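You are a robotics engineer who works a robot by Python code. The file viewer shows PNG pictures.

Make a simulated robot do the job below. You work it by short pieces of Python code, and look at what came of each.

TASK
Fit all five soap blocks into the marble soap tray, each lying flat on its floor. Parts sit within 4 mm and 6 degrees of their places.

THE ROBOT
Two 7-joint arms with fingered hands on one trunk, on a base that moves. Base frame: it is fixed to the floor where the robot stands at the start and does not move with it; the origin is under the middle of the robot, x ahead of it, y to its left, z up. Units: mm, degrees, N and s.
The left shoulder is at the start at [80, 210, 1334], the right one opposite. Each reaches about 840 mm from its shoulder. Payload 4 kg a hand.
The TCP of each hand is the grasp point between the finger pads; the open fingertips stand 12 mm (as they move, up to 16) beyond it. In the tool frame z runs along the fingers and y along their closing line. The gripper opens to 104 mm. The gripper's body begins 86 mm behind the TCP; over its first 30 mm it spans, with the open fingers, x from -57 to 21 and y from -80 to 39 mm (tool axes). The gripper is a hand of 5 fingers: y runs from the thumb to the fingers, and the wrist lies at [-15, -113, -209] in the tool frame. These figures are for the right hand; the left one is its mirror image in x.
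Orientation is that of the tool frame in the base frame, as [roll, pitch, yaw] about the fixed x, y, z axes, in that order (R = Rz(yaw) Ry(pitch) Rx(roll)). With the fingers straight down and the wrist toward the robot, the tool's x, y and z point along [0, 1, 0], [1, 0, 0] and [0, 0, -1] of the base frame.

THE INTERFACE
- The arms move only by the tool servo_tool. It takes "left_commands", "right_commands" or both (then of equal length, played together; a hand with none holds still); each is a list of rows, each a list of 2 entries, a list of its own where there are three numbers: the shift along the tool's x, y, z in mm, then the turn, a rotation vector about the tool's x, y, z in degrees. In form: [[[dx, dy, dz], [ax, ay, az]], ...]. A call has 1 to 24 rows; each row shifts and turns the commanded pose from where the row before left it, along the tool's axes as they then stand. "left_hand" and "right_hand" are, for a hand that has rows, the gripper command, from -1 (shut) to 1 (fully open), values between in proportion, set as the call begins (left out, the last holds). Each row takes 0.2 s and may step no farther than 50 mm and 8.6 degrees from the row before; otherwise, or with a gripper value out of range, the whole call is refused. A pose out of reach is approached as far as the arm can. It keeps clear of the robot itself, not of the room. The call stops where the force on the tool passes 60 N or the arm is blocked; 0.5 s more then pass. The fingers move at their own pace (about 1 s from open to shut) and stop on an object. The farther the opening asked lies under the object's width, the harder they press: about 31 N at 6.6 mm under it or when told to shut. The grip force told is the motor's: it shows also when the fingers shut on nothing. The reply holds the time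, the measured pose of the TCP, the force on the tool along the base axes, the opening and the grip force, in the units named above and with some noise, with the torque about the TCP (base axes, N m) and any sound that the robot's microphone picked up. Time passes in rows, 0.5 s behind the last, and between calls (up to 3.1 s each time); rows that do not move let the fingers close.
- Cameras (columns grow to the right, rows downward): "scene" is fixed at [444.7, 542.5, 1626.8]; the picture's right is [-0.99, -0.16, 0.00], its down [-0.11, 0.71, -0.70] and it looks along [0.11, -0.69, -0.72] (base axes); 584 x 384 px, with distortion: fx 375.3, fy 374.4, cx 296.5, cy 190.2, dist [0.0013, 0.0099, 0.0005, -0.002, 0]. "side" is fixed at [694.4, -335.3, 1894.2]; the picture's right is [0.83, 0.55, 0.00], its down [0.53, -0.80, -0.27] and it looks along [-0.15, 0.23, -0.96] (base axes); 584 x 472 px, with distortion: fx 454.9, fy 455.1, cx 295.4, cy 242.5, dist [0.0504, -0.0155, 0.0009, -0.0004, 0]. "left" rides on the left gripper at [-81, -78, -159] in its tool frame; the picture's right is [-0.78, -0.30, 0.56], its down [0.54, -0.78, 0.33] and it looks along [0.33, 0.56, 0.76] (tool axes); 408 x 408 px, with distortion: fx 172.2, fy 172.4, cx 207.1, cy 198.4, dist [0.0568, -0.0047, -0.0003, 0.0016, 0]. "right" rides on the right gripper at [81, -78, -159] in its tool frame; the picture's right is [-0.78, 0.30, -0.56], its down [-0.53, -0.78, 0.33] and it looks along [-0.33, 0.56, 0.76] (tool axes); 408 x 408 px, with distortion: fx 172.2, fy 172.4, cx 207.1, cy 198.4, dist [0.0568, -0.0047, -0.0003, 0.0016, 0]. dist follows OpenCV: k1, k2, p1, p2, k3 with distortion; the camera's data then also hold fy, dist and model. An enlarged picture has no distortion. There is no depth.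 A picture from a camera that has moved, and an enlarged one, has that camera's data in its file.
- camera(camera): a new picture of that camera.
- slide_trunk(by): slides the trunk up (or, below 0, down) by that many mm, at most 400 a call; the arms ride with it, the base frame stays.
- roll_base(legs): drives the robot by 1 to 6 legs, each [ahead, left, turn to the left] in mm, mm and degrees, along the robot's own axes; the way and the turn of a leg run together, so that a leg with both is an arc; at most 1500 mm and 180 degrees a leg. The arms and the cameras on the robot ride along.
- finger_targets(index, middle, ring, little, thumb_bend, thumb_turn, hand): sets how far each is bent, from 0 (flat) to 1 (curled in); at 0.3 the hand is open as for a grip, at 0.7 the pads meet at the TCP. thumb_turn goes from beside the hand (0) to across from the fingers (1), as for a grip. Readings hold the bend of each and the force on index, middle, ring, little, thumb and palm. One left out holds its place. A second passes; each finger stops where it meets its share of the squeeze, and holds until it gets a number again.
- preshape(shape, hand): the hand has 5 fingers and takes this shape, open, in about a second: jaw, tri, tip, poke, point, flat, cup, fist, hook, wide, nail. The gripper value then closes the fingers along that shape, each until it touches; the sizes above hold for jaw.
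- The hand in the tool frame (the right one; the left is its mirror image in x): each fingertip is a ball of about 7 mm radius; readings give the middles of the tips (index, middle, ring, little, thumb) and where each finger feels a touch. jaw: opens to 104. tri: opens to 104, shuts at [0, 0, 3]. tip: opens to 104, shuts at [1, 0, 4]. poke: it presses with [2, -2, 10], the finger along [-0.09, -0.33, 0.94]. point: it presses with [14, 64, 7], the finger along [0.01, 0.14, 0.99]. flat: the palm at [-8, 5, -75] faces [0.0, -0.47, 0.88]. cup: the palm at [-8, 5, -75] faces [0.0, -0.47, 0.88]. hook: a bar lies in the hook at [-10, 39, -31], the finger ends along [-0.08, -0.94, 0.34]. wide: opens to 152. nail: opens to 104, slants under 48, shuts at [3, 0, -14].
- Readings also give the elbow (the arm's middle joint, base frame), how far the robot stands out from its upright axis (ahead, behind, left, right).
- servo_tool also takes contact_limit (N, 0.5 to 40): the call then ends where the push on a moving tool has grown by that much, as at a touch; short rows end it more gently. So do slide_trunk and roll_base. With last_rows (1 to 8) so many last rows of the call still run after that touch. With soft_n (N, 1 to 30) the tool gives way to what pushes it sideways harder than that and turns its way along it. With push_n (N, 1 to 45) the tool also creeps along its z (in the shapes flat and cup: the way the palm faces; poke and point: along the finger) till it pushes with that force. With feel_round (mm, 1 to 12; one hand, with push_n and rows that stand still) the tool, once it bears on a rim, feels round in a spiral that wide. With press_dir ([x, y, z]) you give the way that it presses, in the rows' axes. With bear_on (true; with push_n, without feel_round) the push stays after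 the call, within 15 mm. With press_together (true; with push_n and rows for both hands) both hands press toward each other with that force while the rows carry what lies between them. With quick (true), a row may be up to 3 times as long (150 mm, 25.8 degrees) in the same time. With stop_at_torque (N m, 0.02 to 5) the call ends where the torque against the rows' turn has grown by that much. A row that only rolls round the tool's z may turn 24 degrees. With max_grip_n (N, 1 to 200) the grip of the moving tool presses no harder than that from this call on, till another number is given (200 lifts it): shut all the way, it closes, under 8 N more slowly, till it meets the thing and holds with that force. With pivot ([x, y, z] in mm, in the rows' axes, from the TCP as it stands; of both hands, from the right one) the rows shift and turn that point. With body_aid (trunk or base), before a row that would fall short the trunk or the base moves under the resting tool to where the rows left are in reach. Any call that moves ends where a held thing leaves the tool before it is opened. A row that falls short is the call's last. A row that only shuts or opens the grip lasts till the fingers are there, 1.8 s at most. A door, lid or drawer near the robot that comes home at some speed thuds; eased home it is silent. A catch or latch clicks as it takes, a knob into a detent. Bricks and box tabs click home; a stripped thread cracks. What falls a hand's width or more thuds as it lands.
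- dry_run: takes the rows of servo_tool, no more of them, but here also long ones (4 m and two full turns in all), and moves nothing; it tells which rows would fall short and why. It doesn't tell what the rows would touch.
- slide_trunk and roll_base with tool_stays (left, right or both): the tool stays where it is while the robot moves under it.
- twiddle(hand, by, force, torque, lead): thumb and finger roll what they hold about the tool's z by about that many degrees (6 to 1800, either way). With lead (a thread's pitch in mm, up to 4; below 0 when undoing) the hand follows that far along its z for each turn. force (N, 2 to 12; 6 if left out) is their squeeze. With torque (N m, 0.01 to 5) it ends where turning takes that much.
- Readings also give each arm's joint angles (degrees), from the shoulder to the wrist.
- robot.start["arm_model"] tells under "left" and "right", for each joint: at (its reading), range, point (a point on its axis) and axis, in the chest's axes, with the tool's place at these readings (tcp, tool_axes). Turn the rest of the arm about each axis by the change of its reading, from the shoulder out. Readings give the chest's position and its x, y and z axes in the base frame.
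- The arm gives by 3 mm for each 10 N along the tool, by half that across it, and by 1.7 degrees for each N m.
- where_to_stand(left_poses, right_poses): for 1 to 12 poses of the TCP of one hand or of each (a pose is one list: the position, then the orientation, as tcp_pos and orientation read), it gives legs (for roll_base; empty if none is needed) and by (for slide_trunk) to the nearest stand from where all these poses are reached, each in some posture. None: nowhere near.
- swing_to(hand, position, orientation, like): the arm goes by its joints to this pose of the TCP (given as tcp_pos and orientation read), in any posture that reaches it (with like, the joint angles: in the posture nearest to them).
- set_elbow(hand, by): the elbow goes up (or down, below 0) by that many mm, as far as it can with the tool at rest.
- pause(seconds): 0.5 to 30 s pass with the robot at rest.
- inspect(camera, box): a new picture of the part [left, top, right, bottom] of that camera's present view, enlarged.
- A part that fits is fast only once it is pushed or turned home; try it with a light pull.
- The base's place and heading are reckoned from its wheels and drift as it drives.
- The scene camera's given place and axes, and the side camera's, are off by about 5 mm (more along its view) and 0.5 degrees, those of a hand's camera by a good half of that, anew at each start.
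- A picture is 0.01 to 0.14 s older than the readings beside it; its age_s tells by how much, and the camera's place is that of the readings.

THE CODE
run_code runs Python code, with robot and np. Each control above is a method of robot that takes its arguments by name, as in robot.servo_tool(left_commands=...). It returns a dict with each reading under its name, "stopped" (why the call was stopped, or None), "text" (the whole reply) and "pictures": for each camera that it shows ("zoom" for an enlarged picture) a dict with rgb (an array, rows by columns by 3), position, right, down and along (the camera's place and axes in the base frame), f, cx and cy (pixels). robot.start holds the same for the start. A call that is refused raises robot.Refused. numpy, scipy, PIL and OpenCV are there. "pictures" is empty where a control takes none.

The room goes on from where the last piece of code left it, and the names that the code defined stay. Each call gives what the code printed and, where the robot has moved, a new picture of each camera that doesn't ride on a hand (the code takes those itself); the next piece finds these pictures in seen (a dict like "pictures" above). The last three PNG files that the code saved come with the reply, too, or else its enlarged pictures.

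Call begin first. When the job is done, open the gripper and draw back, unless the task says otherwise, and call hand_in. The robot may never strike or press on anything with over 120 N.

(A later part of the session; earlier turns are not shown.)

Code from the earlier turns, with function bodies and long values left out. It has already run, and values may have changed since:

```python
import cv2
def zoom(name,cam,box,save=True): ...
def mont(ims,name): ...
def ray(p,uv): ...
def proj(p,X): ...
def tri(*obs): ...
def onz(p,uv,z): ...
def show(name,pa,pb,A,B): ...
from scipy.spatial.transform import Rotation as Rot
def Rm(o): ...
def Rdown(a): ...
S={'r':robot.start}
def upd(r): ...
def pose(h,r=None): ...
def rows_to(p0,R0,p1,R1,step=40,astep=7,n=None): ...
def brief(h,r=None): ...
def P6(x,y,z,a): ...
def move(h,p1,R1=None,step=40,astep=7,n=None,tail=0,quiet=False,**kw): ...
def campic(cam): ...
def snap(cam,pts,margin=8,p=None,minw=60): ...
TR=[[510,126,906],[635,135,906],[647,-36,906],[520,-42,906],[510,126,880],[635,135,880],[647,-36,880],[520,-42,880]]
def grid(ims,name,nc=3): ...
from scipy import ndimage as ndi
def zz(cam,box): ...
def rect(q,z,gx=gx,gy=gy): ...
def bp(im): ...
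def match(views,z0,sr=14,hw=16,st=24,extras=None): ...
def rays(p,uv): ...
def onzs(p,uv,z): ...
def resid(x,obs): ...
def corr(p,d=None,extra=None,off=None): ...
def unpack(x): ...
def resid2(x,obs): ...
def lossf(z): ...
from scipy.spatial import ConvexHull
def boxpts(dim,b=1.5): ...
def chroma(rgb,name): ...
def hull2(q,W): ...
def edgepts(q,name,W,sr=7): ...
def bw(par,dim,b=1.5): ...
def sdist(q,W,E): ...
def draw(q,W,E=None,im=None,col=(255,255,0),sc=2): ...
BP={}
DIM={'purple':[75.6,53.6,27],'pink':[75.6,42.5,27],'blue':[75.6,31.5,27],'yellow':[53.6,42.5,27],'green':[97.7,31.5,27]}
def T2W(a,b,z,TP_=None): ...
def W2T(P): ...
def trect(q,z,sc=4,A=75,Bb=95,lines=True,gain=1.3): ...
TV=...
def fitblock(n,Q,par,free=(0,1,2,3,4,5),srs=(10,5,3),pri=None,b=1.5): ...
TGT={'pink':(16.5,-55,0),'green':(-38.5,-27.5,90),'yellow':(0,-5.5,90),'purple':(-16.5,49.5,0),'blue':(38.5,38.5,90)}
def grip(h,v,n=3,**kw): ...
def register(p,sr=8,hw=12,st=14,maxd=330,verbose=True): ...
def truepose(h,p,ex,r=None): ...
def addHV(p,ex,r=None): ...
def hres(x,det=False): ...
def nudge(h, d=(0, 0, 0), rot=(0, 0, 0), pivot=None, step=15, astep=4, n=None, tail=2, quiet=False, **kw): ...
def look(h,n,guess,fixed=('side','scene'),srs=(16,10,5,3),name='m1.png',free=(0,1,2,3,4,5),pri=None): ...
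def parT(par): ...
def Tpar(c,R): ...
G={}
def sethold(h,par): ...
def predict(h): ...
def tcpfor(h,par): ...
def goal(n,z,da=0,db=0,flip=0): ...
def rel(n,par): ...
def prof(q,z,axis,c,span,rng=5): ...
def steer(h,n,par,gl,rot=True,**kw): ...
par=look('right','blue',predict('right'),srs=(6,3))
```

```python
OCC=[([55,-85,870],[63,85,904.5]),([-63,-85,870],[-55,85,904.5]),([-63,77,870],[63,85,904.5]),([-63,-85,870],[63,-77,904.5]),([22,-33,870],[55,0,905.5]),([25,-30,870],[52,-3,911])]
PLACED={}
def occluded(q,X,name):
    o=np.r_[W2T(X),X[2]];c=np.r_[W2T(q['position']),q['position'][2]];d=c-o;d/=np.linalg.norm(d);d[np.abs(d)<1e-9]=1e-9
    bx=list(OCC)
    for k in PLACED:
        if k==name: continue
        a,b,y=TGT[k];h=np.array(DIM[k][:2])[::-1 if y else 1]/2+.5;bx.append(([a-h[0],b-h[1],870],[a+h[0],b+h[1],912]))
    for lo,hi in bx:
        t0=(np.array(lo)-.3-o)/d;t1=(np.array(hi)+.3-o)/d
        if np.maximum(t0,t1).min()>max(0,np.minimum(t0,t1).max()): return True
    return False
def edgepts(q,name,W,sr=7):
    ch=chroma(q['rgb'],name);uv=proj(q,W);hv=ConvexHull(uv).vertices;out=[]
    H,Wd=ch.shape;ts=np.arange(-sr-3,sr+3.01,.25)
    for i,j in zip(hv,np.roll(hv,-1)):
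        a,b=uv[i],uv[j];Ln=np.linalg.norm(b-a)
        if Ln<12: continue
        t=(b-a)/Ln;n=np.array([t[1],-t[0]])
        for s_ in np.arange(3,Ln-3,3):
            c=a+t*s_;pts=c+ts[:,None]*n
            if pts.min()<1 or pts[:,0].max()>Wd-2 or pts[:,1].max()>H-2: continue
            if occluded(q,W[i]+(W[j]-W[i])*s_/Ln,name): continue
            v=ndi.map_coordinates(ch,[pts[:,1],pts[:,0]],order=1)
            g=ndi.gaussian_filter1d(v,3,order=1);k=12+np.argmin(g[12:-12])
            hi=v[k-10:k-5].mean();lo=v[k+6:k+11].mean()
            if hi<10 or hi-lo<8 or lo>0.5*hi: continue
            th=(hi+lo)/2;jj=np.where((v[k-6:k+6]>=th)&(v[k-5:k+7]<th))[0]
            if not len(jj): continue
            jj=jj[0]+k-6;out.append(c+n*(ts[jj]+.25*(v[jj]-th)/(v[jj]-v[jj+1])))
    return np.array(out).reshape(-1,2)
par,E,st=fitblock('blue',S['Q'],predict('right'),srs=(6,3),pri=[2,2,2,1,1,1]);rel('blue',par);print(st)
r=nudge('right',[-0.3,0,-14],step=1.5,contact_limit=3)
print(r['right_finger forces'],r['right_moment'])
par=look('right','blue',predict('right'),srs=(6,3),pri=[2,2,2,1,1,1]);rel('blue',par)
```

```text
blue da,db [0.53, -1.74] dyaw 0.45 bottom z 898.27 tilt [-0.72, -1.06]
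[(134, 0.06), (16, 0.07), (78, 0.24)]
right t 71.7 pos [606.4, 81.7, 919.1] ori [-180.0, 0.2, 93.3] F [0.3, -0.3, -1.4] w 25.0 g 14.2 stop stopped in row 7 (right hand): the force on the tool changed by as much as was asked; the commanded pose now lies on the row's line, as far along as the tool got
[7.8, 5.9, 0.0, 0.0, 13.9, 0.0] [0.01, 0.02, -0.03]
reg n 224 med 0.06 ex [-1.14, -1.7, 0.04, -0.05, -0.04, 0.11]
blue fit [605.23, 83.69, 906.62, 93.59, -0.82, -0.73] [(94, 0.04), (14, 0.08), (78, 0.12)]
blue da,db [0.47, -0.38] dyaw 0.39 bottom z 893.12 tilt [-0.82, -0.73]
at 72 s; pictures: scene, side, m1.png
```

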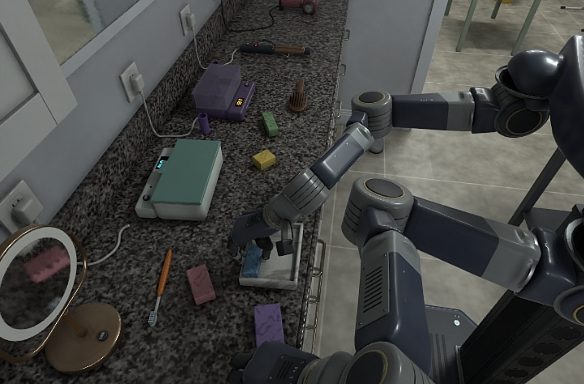

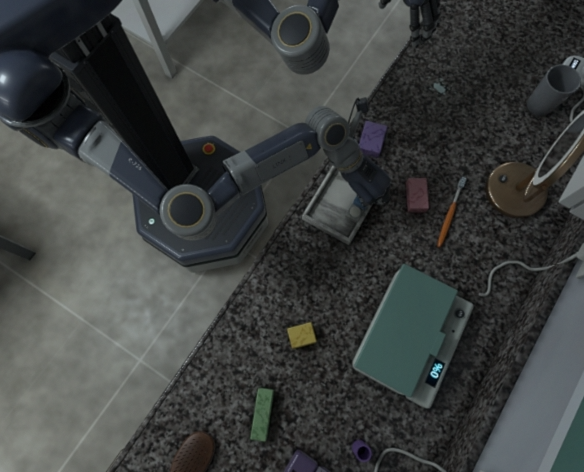

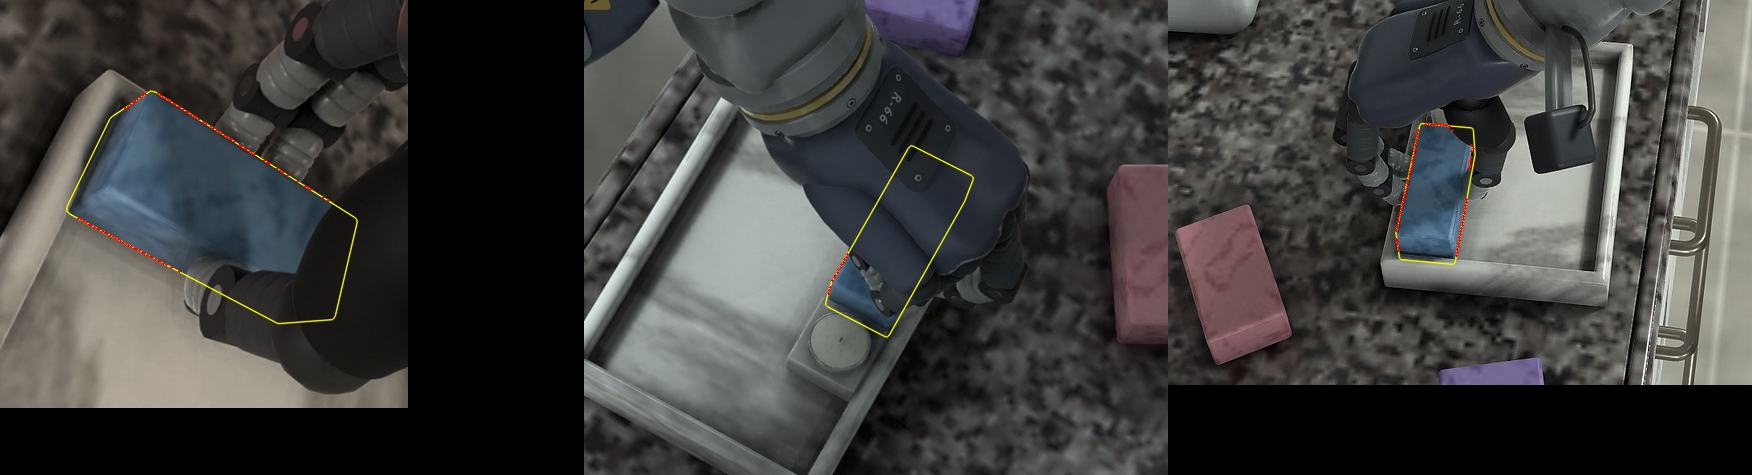

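```python
r=grip('right',-0.2,n=3);brief('right');print([l for l in r['text'].split('\n') if 'sound' in l or 'heard' in l])
nudge('right',[0,0,40],step=10,contact_limit=5)
move('right',[600,-40,1000],20,step=25)
par=look('right','blue',goal('blue',897.5),srs=(10,6,3),pri=[2,2,3,1,1,1]);rel('blue',par)
q=corr(snap('right',TR,p=S['p']),extra=S['ex']);qs=corr(snap('side',TR,p=robot.start['pictures']['side']))
grid([trect(q,902.5),trect(qs,902.5)],'m2.png',2)
```

```text
right t 73.5 pos [606.6, 81.7, 919.2] ori [-180.0, 0.2, 93.3] F [0.2, -0.1, -0.4] w 41.1 g 0.0 stop None
[]
right t 75.8 pos [608.7, 81.6, 959.2] ori [-180.0, 0.3, 93.3] F [0.4, -0.1, -0.1] w 41.1 g 0.0 stop None
right t 77.5 pos [597.0, -36.7, 999.9] ori [-179.7, 0.0, 110.0] F [-0.5, 0.2, -0.4] w 41.1 g 0.1 stop None
reg n 308 med 0.06 ex [-0.36, -0.44, -0.57, -0.06, 0.0, 0.11]
blue fit [605.36, 83.67, 904.46, 93.17, -0.67, 0.04] [(217, 0.05), (66, 0.04), (93, 0.17)]
blue da,db [0.59, -0.4] dyaw -0.03 bottom z 890.96 tilt [-0.67, 0.04]
at 78 s; pictures: scene, side, m1.png, m2.png
```

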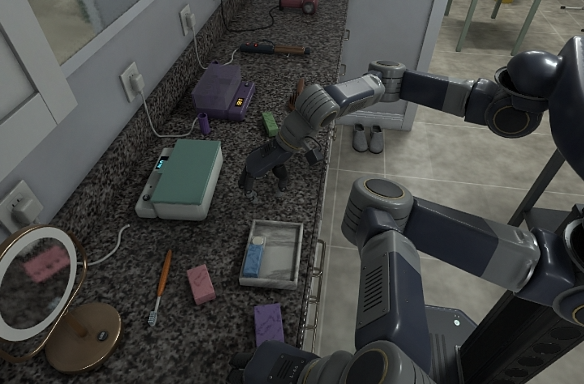

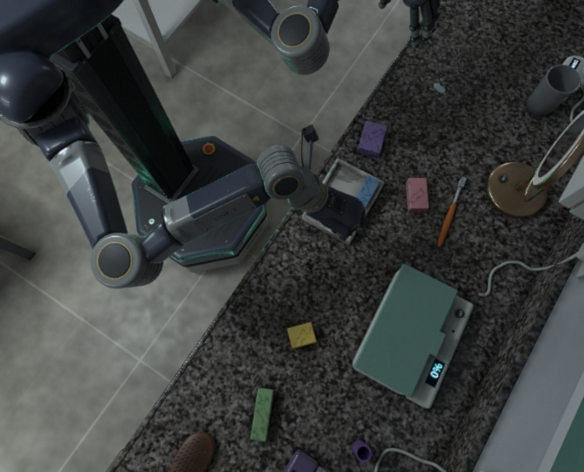

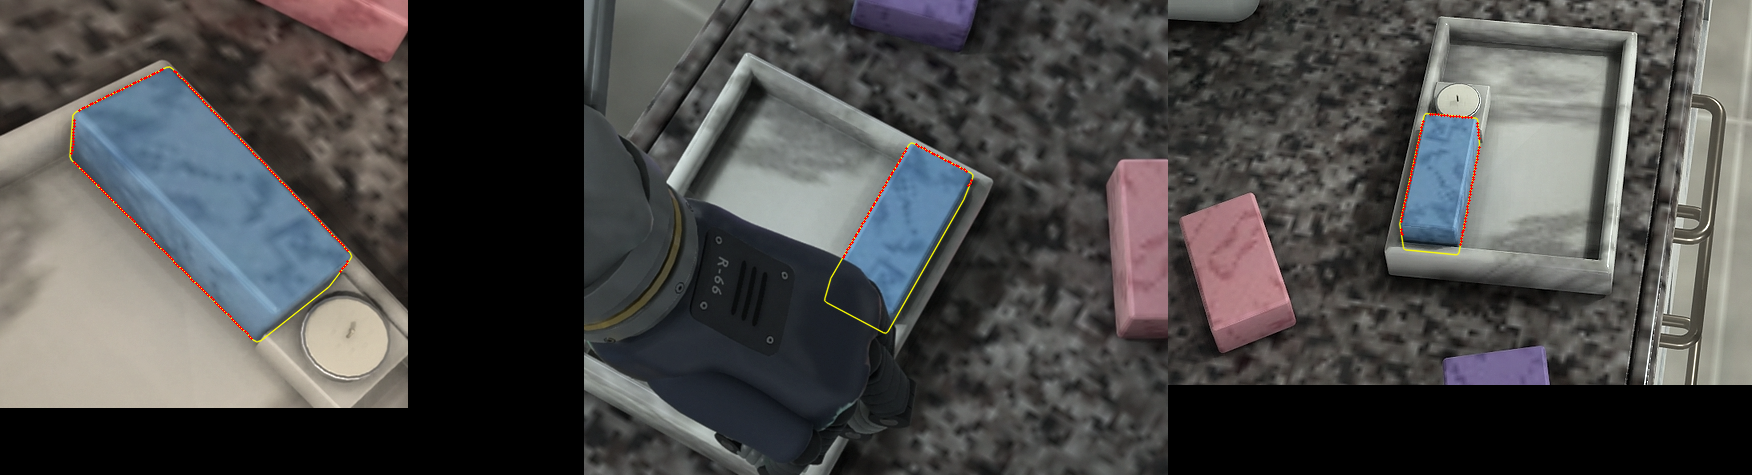

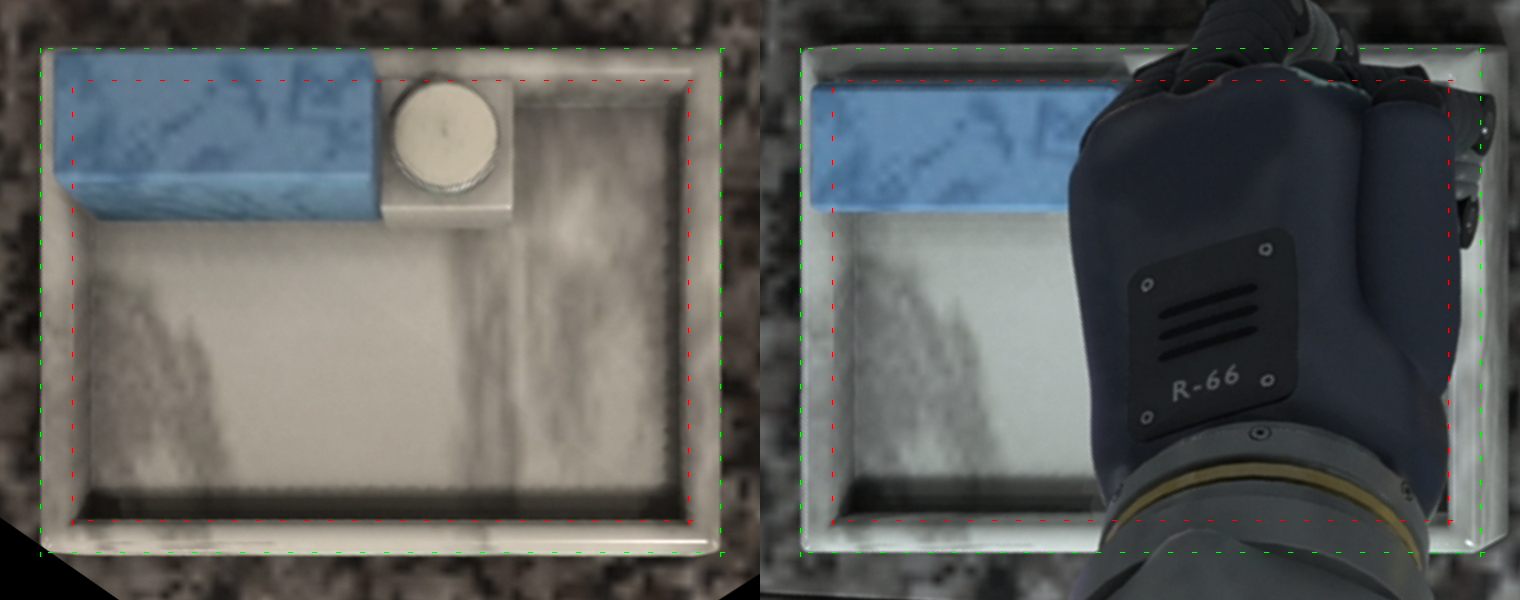

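```python
aa,bb=np.meshgrid(np.arange(-35,12,.5),np.arange(-55,60,.5))
def fl(q,z):
    W=T2W(aa,bb,z);im,m=rect(q,z,W[...,0],W[...,1]);g=np.log(im.astype(np.float32).mean(2))
    g=cv2.GaussianBlur(g,(0,0),1.5)-cv2.GaussianBlur(g,(0,0),10);return (g-g.mean())/g.std()
zs=np.arange(880,898,.25)
for i,j in [(0,1),(3,8),(4,7),(1,8),(0,4)]:
    c=[(fl(TV[i],z)*fl(TV[j],z)).mean() for z in zs];print(i,j,zs[np.argmax(c)],round(max(c),3))
```

```text
0 1 890.5 0.991
3 8 890.5 0.995
4 7 890.75 0.996
1 8 890.5 0.99
0 4 890.5 0.992
at 78 s; pictures: none, as the robot has not moved
```

```python
PLACED['blue']=par.copy();ZF=890.7
OCC[:5]=[([55,-85,870],[63,85,905.5]),([-63,-85,870],[-55,85,905.5]),([-63,77,870],[63,85,905.5]),([-63,-85,870],[63,-77,905.5]),([22,-33,870],[55,0,905.5])]
def occluded(q,X,name):
    o=np.r_[W2T(X),X[2]];c=np.r_[W2T(q['position']),q['position'][2]];d=c-o;d/=np.linalg.norm(d);d[np.abs(d)<1e-9]=1e-9
    bx=list(OCC)
    for k in PLACED:
        if k==name: continue
        a,b,y=TGT[k];h=np.array(DIM[k][:2])[::-1 if y else 1]/2+.5;bx.append(([a-h[0],b-h[1],870],[a+h[0],b+h[1],918]))
    for lo,hi in bx:
        t0=(np.array(lo)-.3-o)/d;t1=(np.array(hi)+.3-o)/d
        if np.maximum(t0,t1).min()>max(0,np.minimum(t0,t1).max()): return True
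    return False
move('right',[600,-400,1020],20,step=35)
upd(robot.preshape(shape='tri',hand='left'));r=grip('left',0.25);print(r['left_gripper_width'],r['left_fingertips'])
move('left',[600,220,1030],10,step=35,tail=0)
move('left',[706,149.6,950],33.3,step=25,tail=3);print(S['r']['left_elbow'],S['r']['left_joint angles'])
def where(h,n,par,name='m1.png'):
    p=campic(h);ex=register(p);P,R=truepose(h,p,ex);print('true tcp',P,Rot.from_matrix(R).as_euler('xyz',degrees=True))
    W=bw(par,DIM[n]);tips=P+np.array(S['r'][h+'_fingertips'])[[0,1,4]]@R.T
    q=corr(snap(h,np.r_[W,tips],margin=20,p=p),extra=ex);im=draw(q,W,sc=1.5)
    for w in tips:
        uv=proj(q,w)[0];cv2.circle(im,tuple(np.round(uv*1.5+.25).astype(int)),int(1.5*7*q['f']/((w-q['position'])@q['along'])),(255,0,0),1)
    grid([cv2.resize(p['rgb'],None,fx=1.5,fy=1.5),im],name,2);return P,R
P,R=where('left','pink',BP['pink'])
```

```text
right t 80.7 pos [603.5, -401.1, 1015.7] ori [179.6, -0.1, 110.1] F [-0.5, -1.3, 0.9] w 41.1 g 0.2 stop None
64.4 [[-9.5, 39.9, 4.2], [8.7, 38.6, 4.0], [24.6, -7.1, -55.0], [36.8, -7.3, -62.3], [0.4, -40.5, 3.2]]
left t 85.3 pos [598.6, 221.5, 1030.0] ori [179.9, 0.0, 99.6] F [-0.4, -0.7, -0.3] w 64.4 g 0.1 stop None
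left t 87.4 pos [708.0, 149.7, 951.1] ori [-179.8, 0.1, 123.5] F [-0.4, 0.1, 0.6] w 64.4 g 0.1 stop None
[315.9, 32.0, 1108.3] [-33.7, 79.3, 68.2, 47.6, -82.3, -64.4, 25.9]
reg n 200 med 0.05 ex [0.7, 1.06, -0.3, -0.02, -0.07, 0.01]
true tcp [706.9 149.2 950.7] [-179.8    0.   123.5]
at 87 s; pictures: scene, side, m1.png
```

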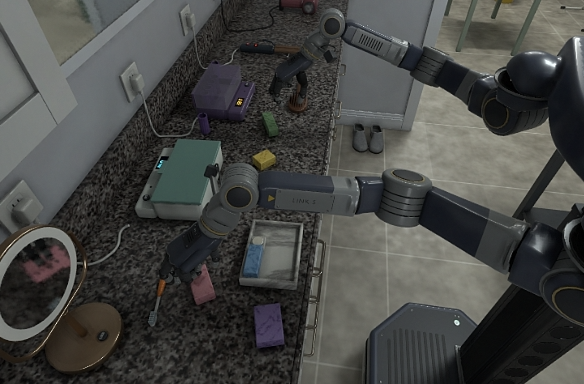

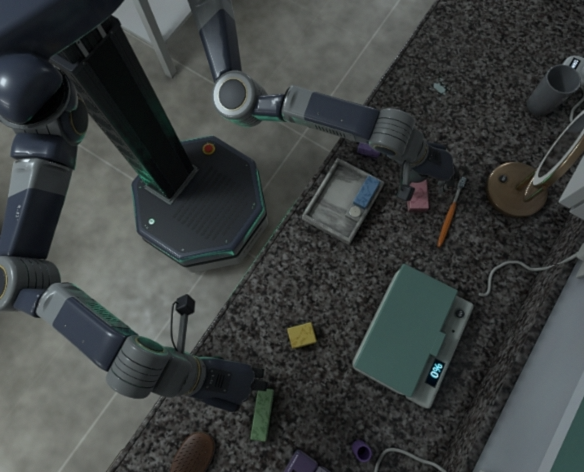

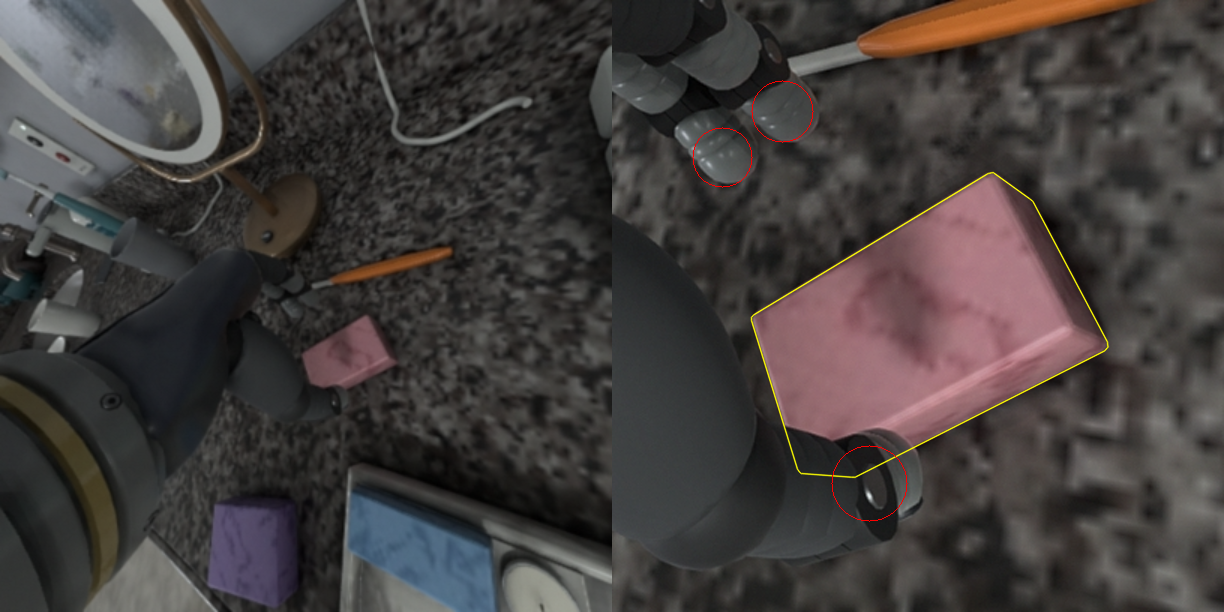

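```python
nudge('left',[707.6-P[0],147.2-P[1],905-P[2]],step=10,contact_limit=4)
r=nudge('left',[0,0,-8],step=4,tail=0,contact_limit=3)
if not r['stopped']: r=nudge('left',[0,0,-10],step=1,tail=0,contact_limit=2.5)
print(r['left_fingertips'])
P,R=where('left','pink',BP['pink'])
```

```text
left t 89.8 pos [708.2, 147.6, 904.5] ori [-179.8, 0.1, 123.5] F [-0.8, 0.2, -0.1] w 64.4 g 0.0 stop None
left t 90.6 pos [707.7, 147.8, 896.5] ori [-179.8, 0.1, 123.5] F [0.5, -0.1, 0.5] w 64.4 g 0.1 stop None
left t 92.8 pos [707.0, 148.0, 891.7] ori [-179.8, 0.0, 123.5] F [0.4, 0.2, 0.1] w 65.0 g 0.0 stop stopped in row 9 (left hand): the force on the tool changed by as much as was asked; the commanded pose now lies on the row's line, as far along as the tool got
[[-9.5, 39.9, 4.2], [8.0, 40.6, 4.1], [24.6, -7.1, -55.0], [37.3, -8.9, -60.9], [0.4, -40.5, 3.2]]
reg n 140 med 0.04 ex [0.58, 0.56, -0.7, -0.08, -0.05, -0.06]
true tcp [706.1 147.2 891.7] [-179.8   -0.   123.6]
at 93 s; pictures: scene, side, m1.png
```

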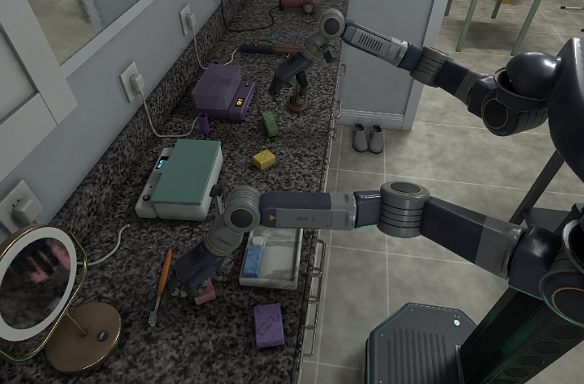

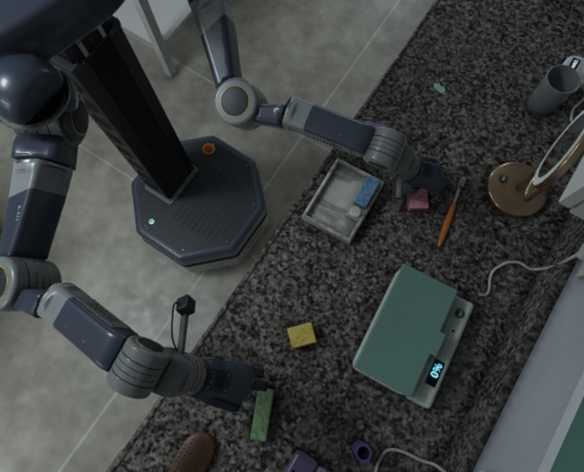

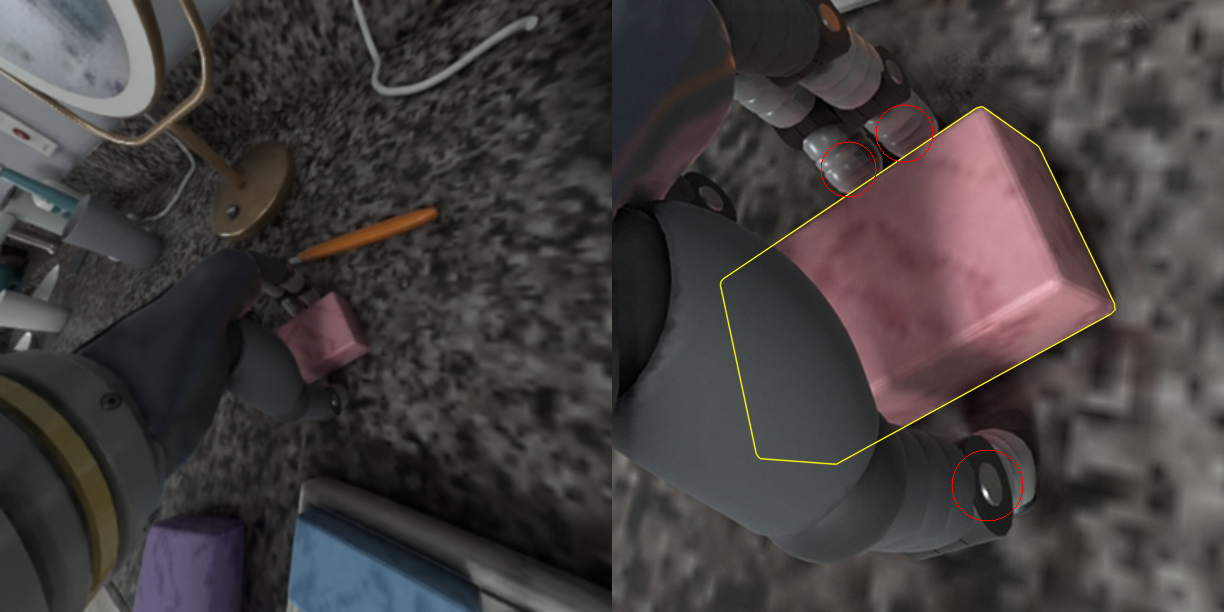

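```python
nudge('left',[1.0,0.2,12.3],step=8)
r=grip('left',-1,n=1,max_grip_n=14);brief('left');print(r['left_finger forces'],r['left_fingertips'])
upd(robot.pause(seconds=0.5))
r=nudge('left',[0,0,25],step=8);print(r['left_finger forces'],r['left_fingertips'])
par=look('left','pink',BP['pink']+[0,0,25,0,0,0]);sethold('left',par);print(G['left'])
P,R=tcpfor('left',goal('pink',965,flip=-180));print(P,Rot.from_matrix(R).as_euler('xyz',degrees=True))
p0,R0=pose('left');print(robot.dry_run(left_commands=rows_to(p0,R0,P,R,n=20))['text'])
```

```text
left t 93.8 pos [708.5, 146.5, 905.0] ori [-179.8, 0.1, 123.5] F [-1.2, 0.0, -0.3] w 65.0 g 0.1 stop None
left t 95.7 pos [708.4, 146.5, 904.6] ori [-179.8, 0.1, 123.5] F [-0.2, -0.5, -0.6] w 37.7 g 14.5 stop None
[6.8, 6.0, 0.1, 0.0, 12.6, 0.0] [[-9.3, 25.3, 3.8], [9.2, 24.3, 3.3], [25.3, -7.2, -60.1], [36.4, -7.7, -65.9], [-0.9, -27.7, 3.0]]
left t 97.7 pos [707.6, 147.8, 929.6] ori [-179.7, 0.1, 123.5] F [0.1, -0.2, -0.6] w 36.8 g 14.1 stop None
[6.8, 5.9, 0.0, 0.0, 12.7, 0.1] [[-9.3, 25.3, 3.8], [9.2, 24.3, 3.3], [26.2, -4.4, -64.8], [36.3, -6.1, -71.3], [-0.9, -27.7, 3.0]]
reg n 179 med 0.05 ex [-0.85, 1.31, 1.15, 0.01, -0.22, -0.01]
pink fit [705.24, 150.14, 918.09, -56.89, 0.03, -0.05] [(149, 0.04), (78, 0.08), (71, 0.1)]
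(array([ 3.3, -0.6, 11.5]), array([[-1., -0., -0.],
       [-0.,  1., -0.],
       [ 0., -0., -1.]]))
[584.8 -11.4 976.5] [-179.7    0.1    3.6]
every row is in reach
left fingertips at the last pose, as now bent (base frame): [[579.0, -38.0, 971.0], [597.0, -37.0, 972.0], [611.0, -6.0, 1040.0], [623.0, -4.0, 1046.0], [584.0, 16.0, 972.0]]
at 98 s; pictures: scene, side, m1.png
```

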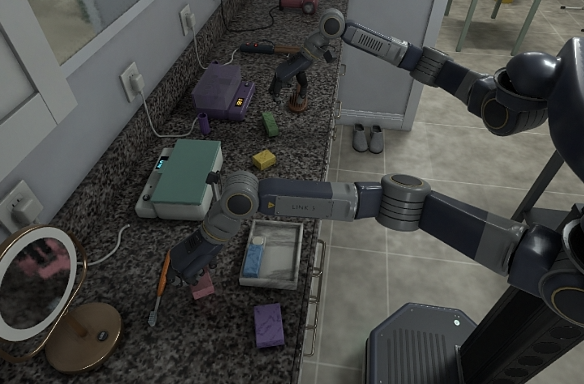

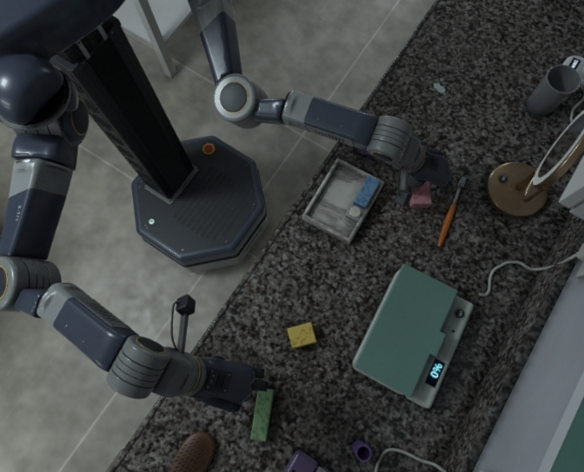

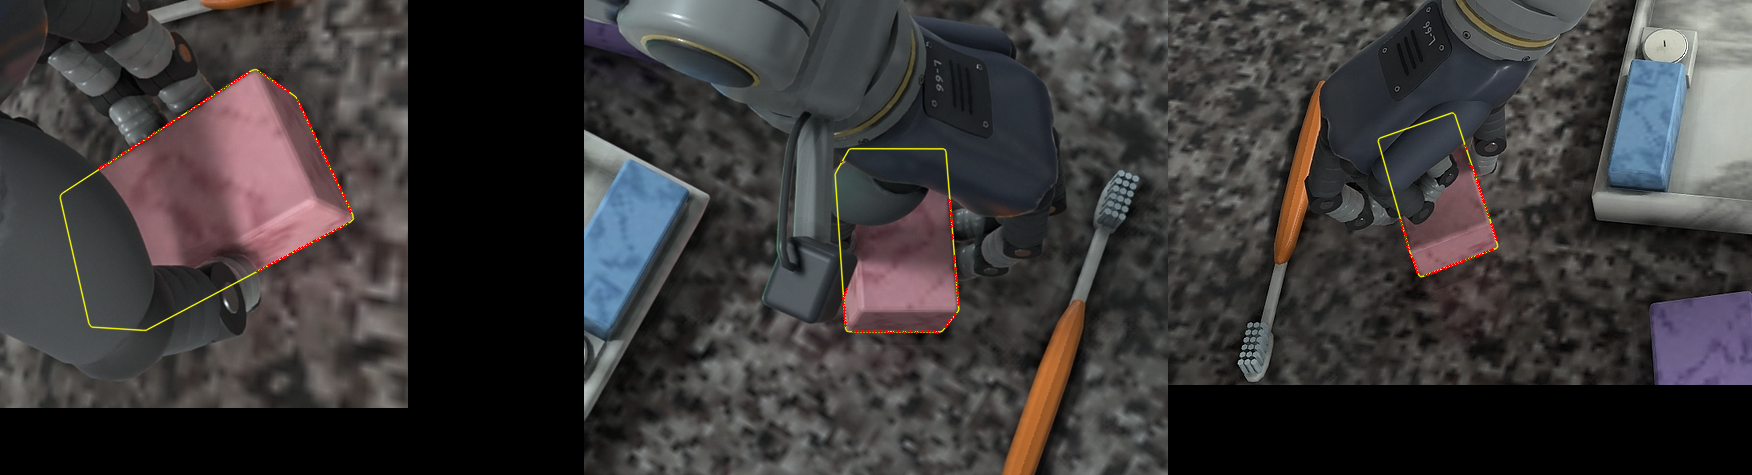

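```python
nudge('left',[0,0,50],step=20,tail=0)
P,R=tcpfor('left',goal('pink',967,flip=-180));move('left',P,R,step=25,astep=5.2,tail=1)
P,R=tcpfor('left',goal('pink',935,flip=-180));move('left',P,R,step=10,tail=3)
print(S['r']['left_elbow'],S['r']['left_joint angles'])
par=look('left','pink',predict('left'));rel('pink',par);sethold('left',par)
```

```text
left t 98.7 pos [709.5, 146.7, 978.8] ori [-179.8, 0.1, 123.5] F [0.1, 0.0, -1.0] w 36.8 g 14.0 stop None
left t 104.2 pos [583.7, -11.6, 978.5] ori [-179.5, 0.1, 3.9] F [0.1, -0.3, -0.2] w 36.2 g 13.5 stop None
left t 105.8 pos [585.0, -10.9, 946.7] ori [-179.9, 0.1, 3.4] F [-0.8, 0.0, -1.6] w 36.4 g 14.1 stop None
[306.3, 12.1, 1138.3] [-37.4, 83.1, 80.3, 52.4, -41.8, -99.0, -96.6]
reg n 186 med 0.06 ex [-0.19, 0.37, 0.01, 0.0, 0.03, 0.04]
pink fit [590.5, -9.57, 935.76, -177.01, -0.27, -0.82] [(149, 0.07), (63, 0.1), (91, 0.06)]
pink da,db [2.55, 0.83] dyaw -0.21 bottom z 922.26 tilt [-0.27, -0.82]
at 106 s; pictures: scene, side, m1.png
```

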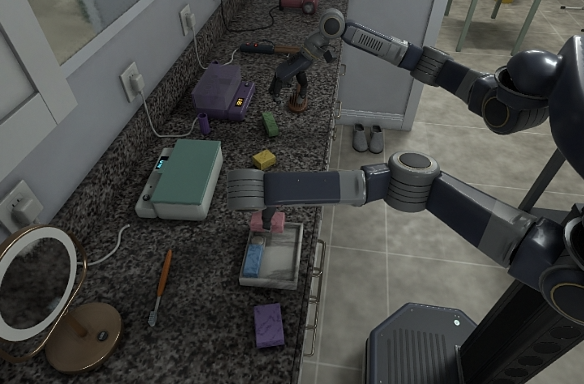

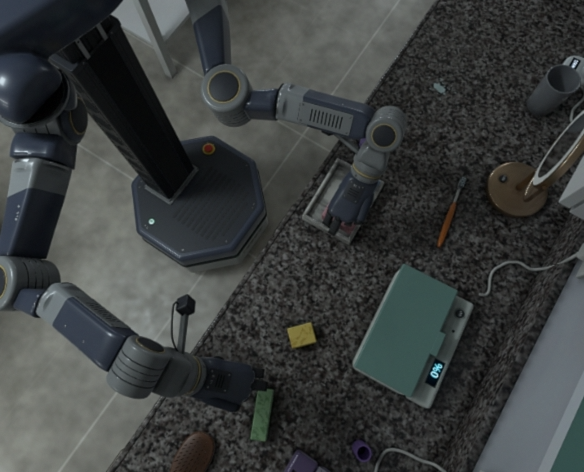

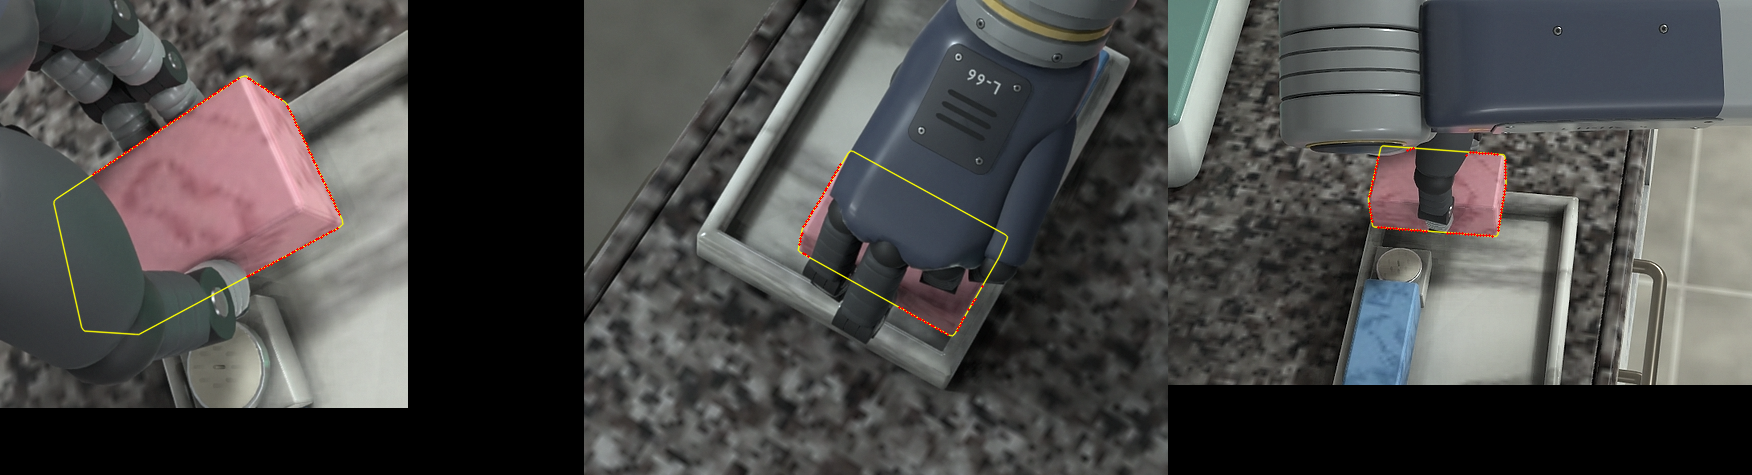

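```python
steer('left','pink',par,goal('pink',927,da=-0.8),contact_limit=3)
par=look('left','pink',predict('left'),srs=(10,5,3));rel('pink',par);sethold('left',par)
steer('left','pink',par,goal('pink',921,da=-0.8),rot=False,step=2,contact_limit=3)
par=look('left','pink',predict('left'),srs=(10,5,3));rel('pink',par);sethold('left',par)
```

```text
left t 107.0 pos [581.7, -12.2, 939.0] ori [179.7, -0.9, 3.5] F [0.7, 0.3, -0.6] w 36.9 g 13.7 stop None
reg n 180 med 0.06 ex [0.74, -0.07, -0.35, 0.05, -0.03, -0.06]
pink fit [587.1, -10.91, 926.91, -176.43, -0.08, -0.69] [(146, 0.07), (48, 0.08), (85, 0.05)]
pink da,db [-0.91, -0.32] dyaw 0.37 bottom z 913.41 tilt [-0.08, -0.69]
left t 108.2 pos [582.4, -12.7, 933.1] ori [179.7, -0.9, 3.5] F [-0.1, 0.3, -1.7] w 36.9 g 14.4 stop None
reg n 176 med 0.05 ex [-0.05, -1.2, 0.48, -0.04, 0.02, -0.11]
pink fit [587.63, -11.78, 921.39, -176.49, 0.04, -0.66] [(149, 0.07), (48, 0.09), (83, 0.05)]
pink da,db [-0.43, -1.22] dyaw 0.31 bottom z 907.89 tilt [0.04, -0.66]
at 108 s; pictures: scene, side, m1.png
```

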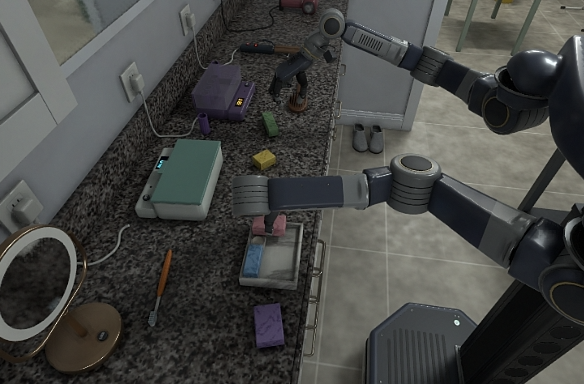

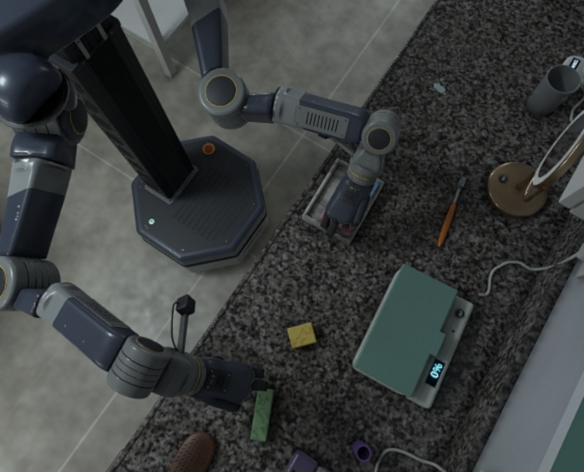

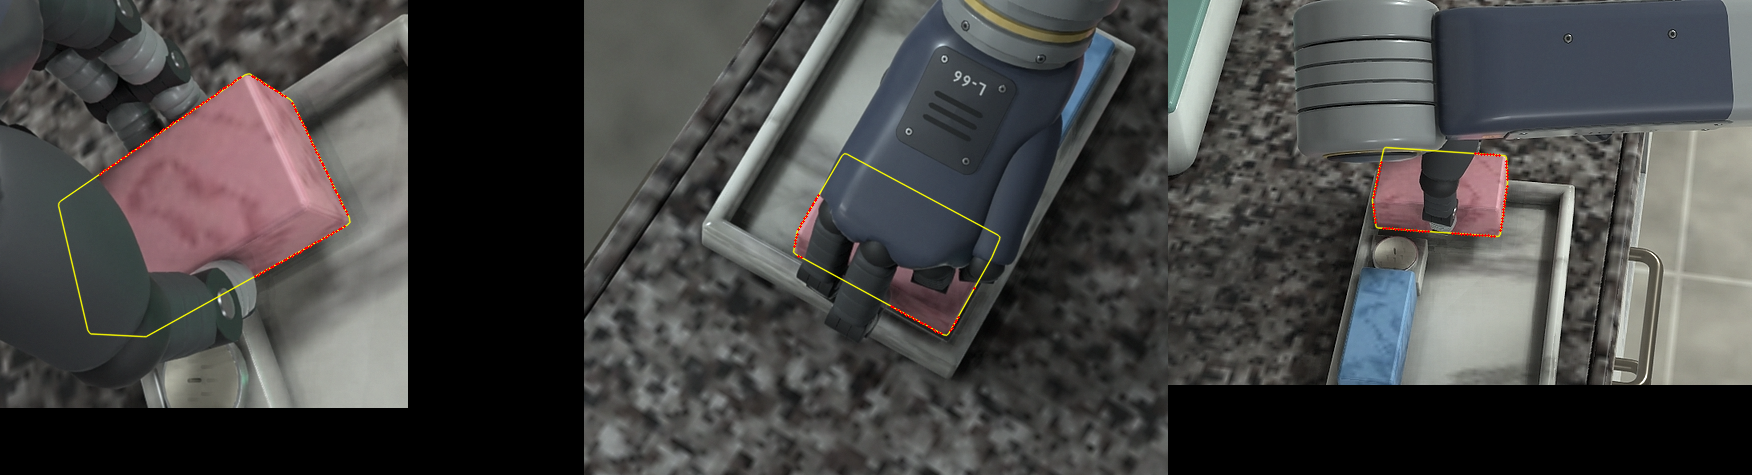

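```python
steer('left','pink',par,goal('pink',920.5,da=-0.5),rot=False,step=2,contact_limit=3)
par=look('left','pink',predict('left'),srs=(6,3));rel('pink',par);sethold('left',par)
```

```text
left t 109.0 pos [582.2, -9.3, 932.7] ori [179.7, -0.9, 3.5] F [-0.5, 0.1, -1.3] w 36.9 g 13.5 stop None
reg n 176 med 0.06 ex [-0.78, 0.51, 1.91, -0.04, 0.01, -0.06]
pink fit [587.55, -9.92, 920.42, -176.33, -0.69, -0.68] [(149, 0.06), (51, 0.08), (73, 0.06)]
pink da,db [-0.41, 0.64] dyaw 0.47 bottom z 906.92 tilt [-0.69, -0.68]
at 109 s; pictures: scene, side, m1.png
```

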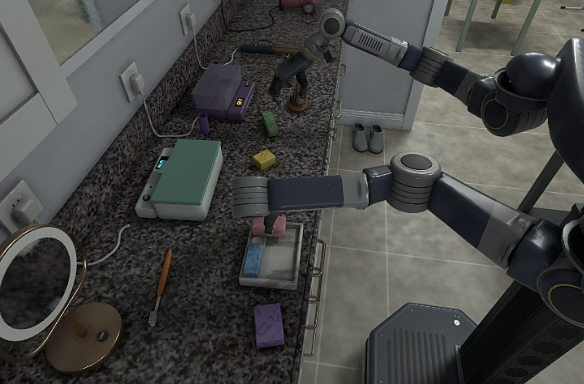

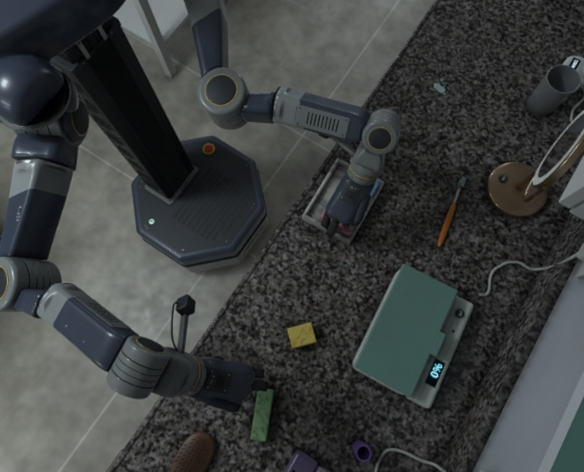

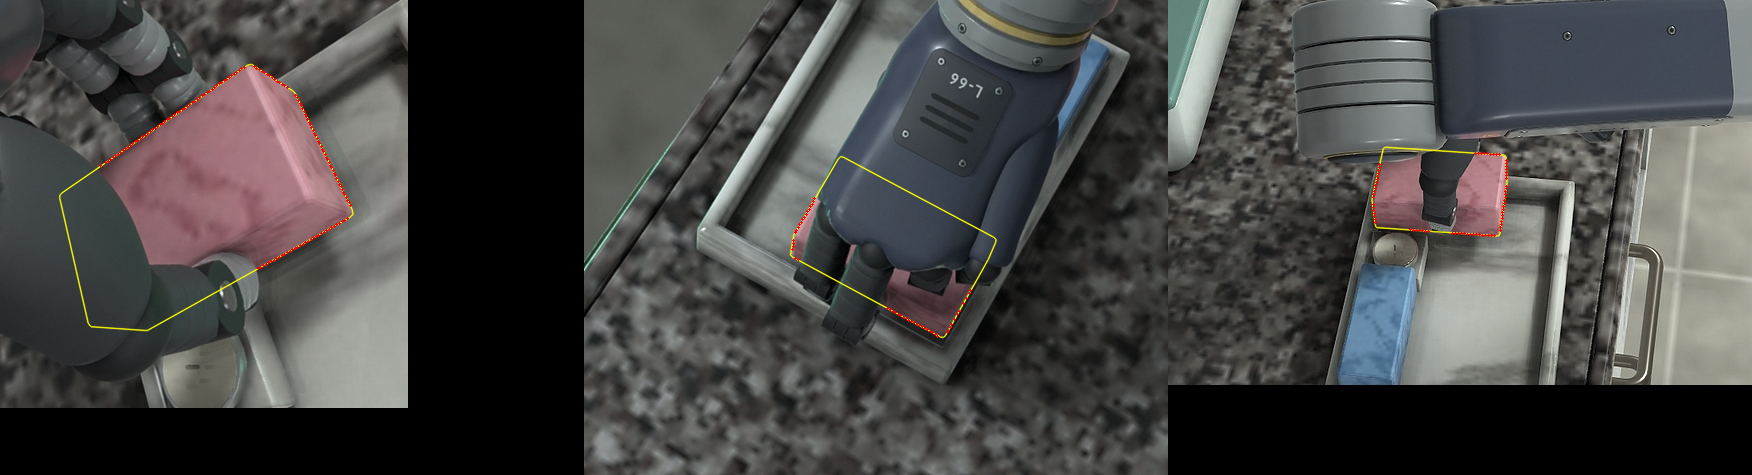

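```python
for i in range(3):
    r=upd(robot.pause(seconds=0.6));brief('left');print(r['chest position'])
par=look('left','pink',par,srs=(6,3));rel('pink',par);sethold('left',par)
```

```text
left t 109.6 pos [582.2, -9.4, 932.3] ori [179.8, -0.9, 3.5] F [0.3, 0.3, -0.7] w 36.9 g 14.0 stop None
[3.7, -3.0, 1172.2]
left t 110.2 pos [582.2, -9.4, 932.4] ori [179.8, -0.9, 3.5] F [-0.5, 0.0, -0.8] w 36.5 g 14.4 stop None
[3.7, -3.0, 1172.1]
left t 110.8 pos [582.2, -9.4, 932.4] ori [179.8, -0.9, 3.5] F [0.2, -0.4, -0.9] w 36.5 g 13.9 stop None
[3.7, -3.0, 1172.1]
reg n 176 med 0.06 ex [-0.69, 0.43, 1.93, -0.05, -0.0, -0.06]
pink fit [587.28, -9.93, 920.23, -177.36, -0.15, -0.66] [(150, 0.06), (48, 0.07), (83, 0.05)]
pink da,db [-0.68, 0.65] dyaw -0.56 bottom z 906.73 tilt [-0.15, -0.66]
at 111 s; pictures: scene, side, m1.png
```

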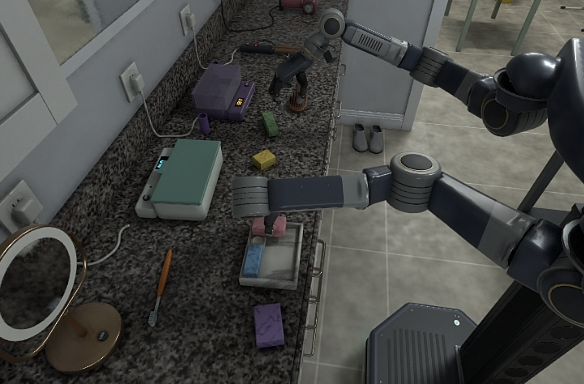

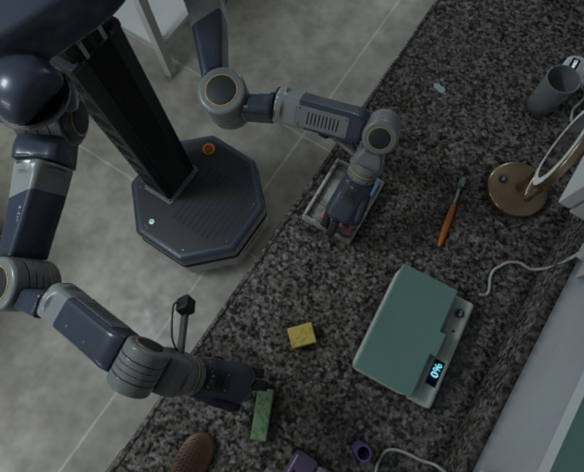

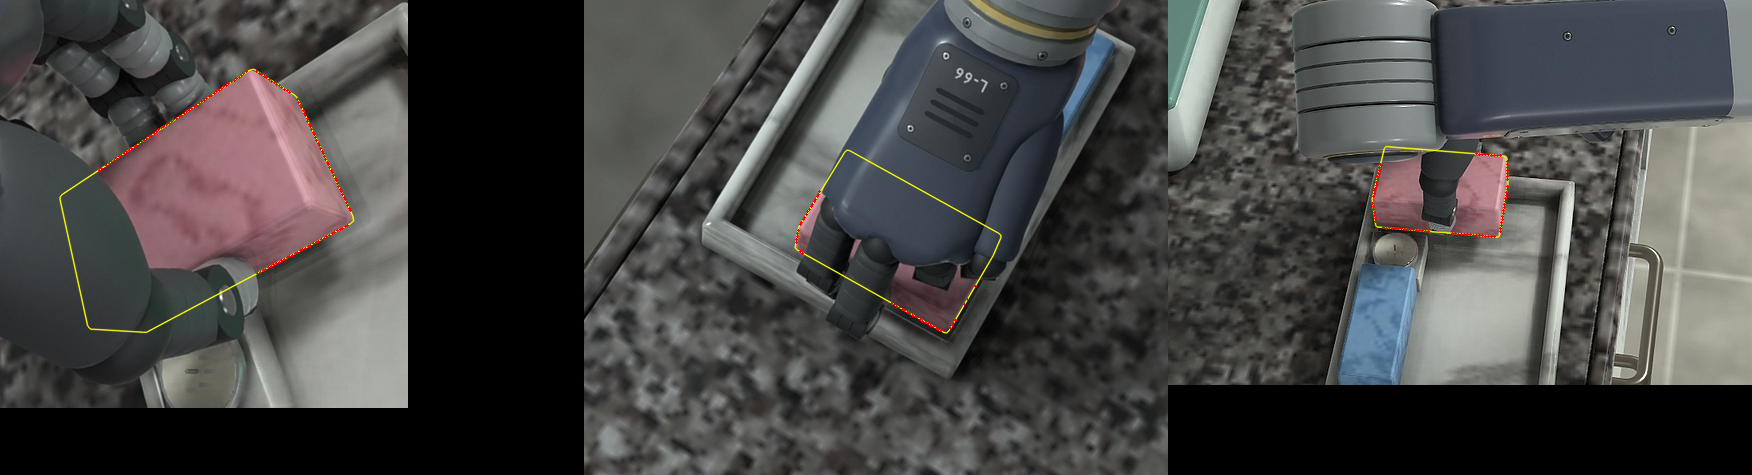

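```python
r=nudge('left',[0.2,-0.6,-1],step=2,tail=0,contact_limit=3,quiet=True)
r=nudge('left',[0,0,-8],step=1.5,contact_limit=3);print(r['left_finger forces'],r['left_moment'])
par=look('left','pink',predict('left'),srs=(8,5,3),pri=[2,2,2,1.5,1.5,1.5]);rel('pink',par)
```

```text
left t 113.3 pos [581.8, -11.3, 922.2] ori [179.7, -0.9, 3.5] F [0.6, 0.5, -0.4] w 37.3 g 14.2 stop None
[6.4, 7.0, 0.0, 0.1, 13.3, 0.1] [0.01, 0.04, 0.02]
reg n 176 med 0.06 ex [-0.15, -1.19, -1.0, -0.04, 0.05, 0.02]
pink fit [587.45, -10.26, 910.99, -176.96, -0.11, 0.93] [(148, 0.05), (22, 0.09), (65, 0.11)]
pink da,db [-0.53, 0.31] dyaw -0.16 bottom z 897.49 tilt [-0.11, 0.93]
at 113 s; pictures: scene, side, m1.png
```

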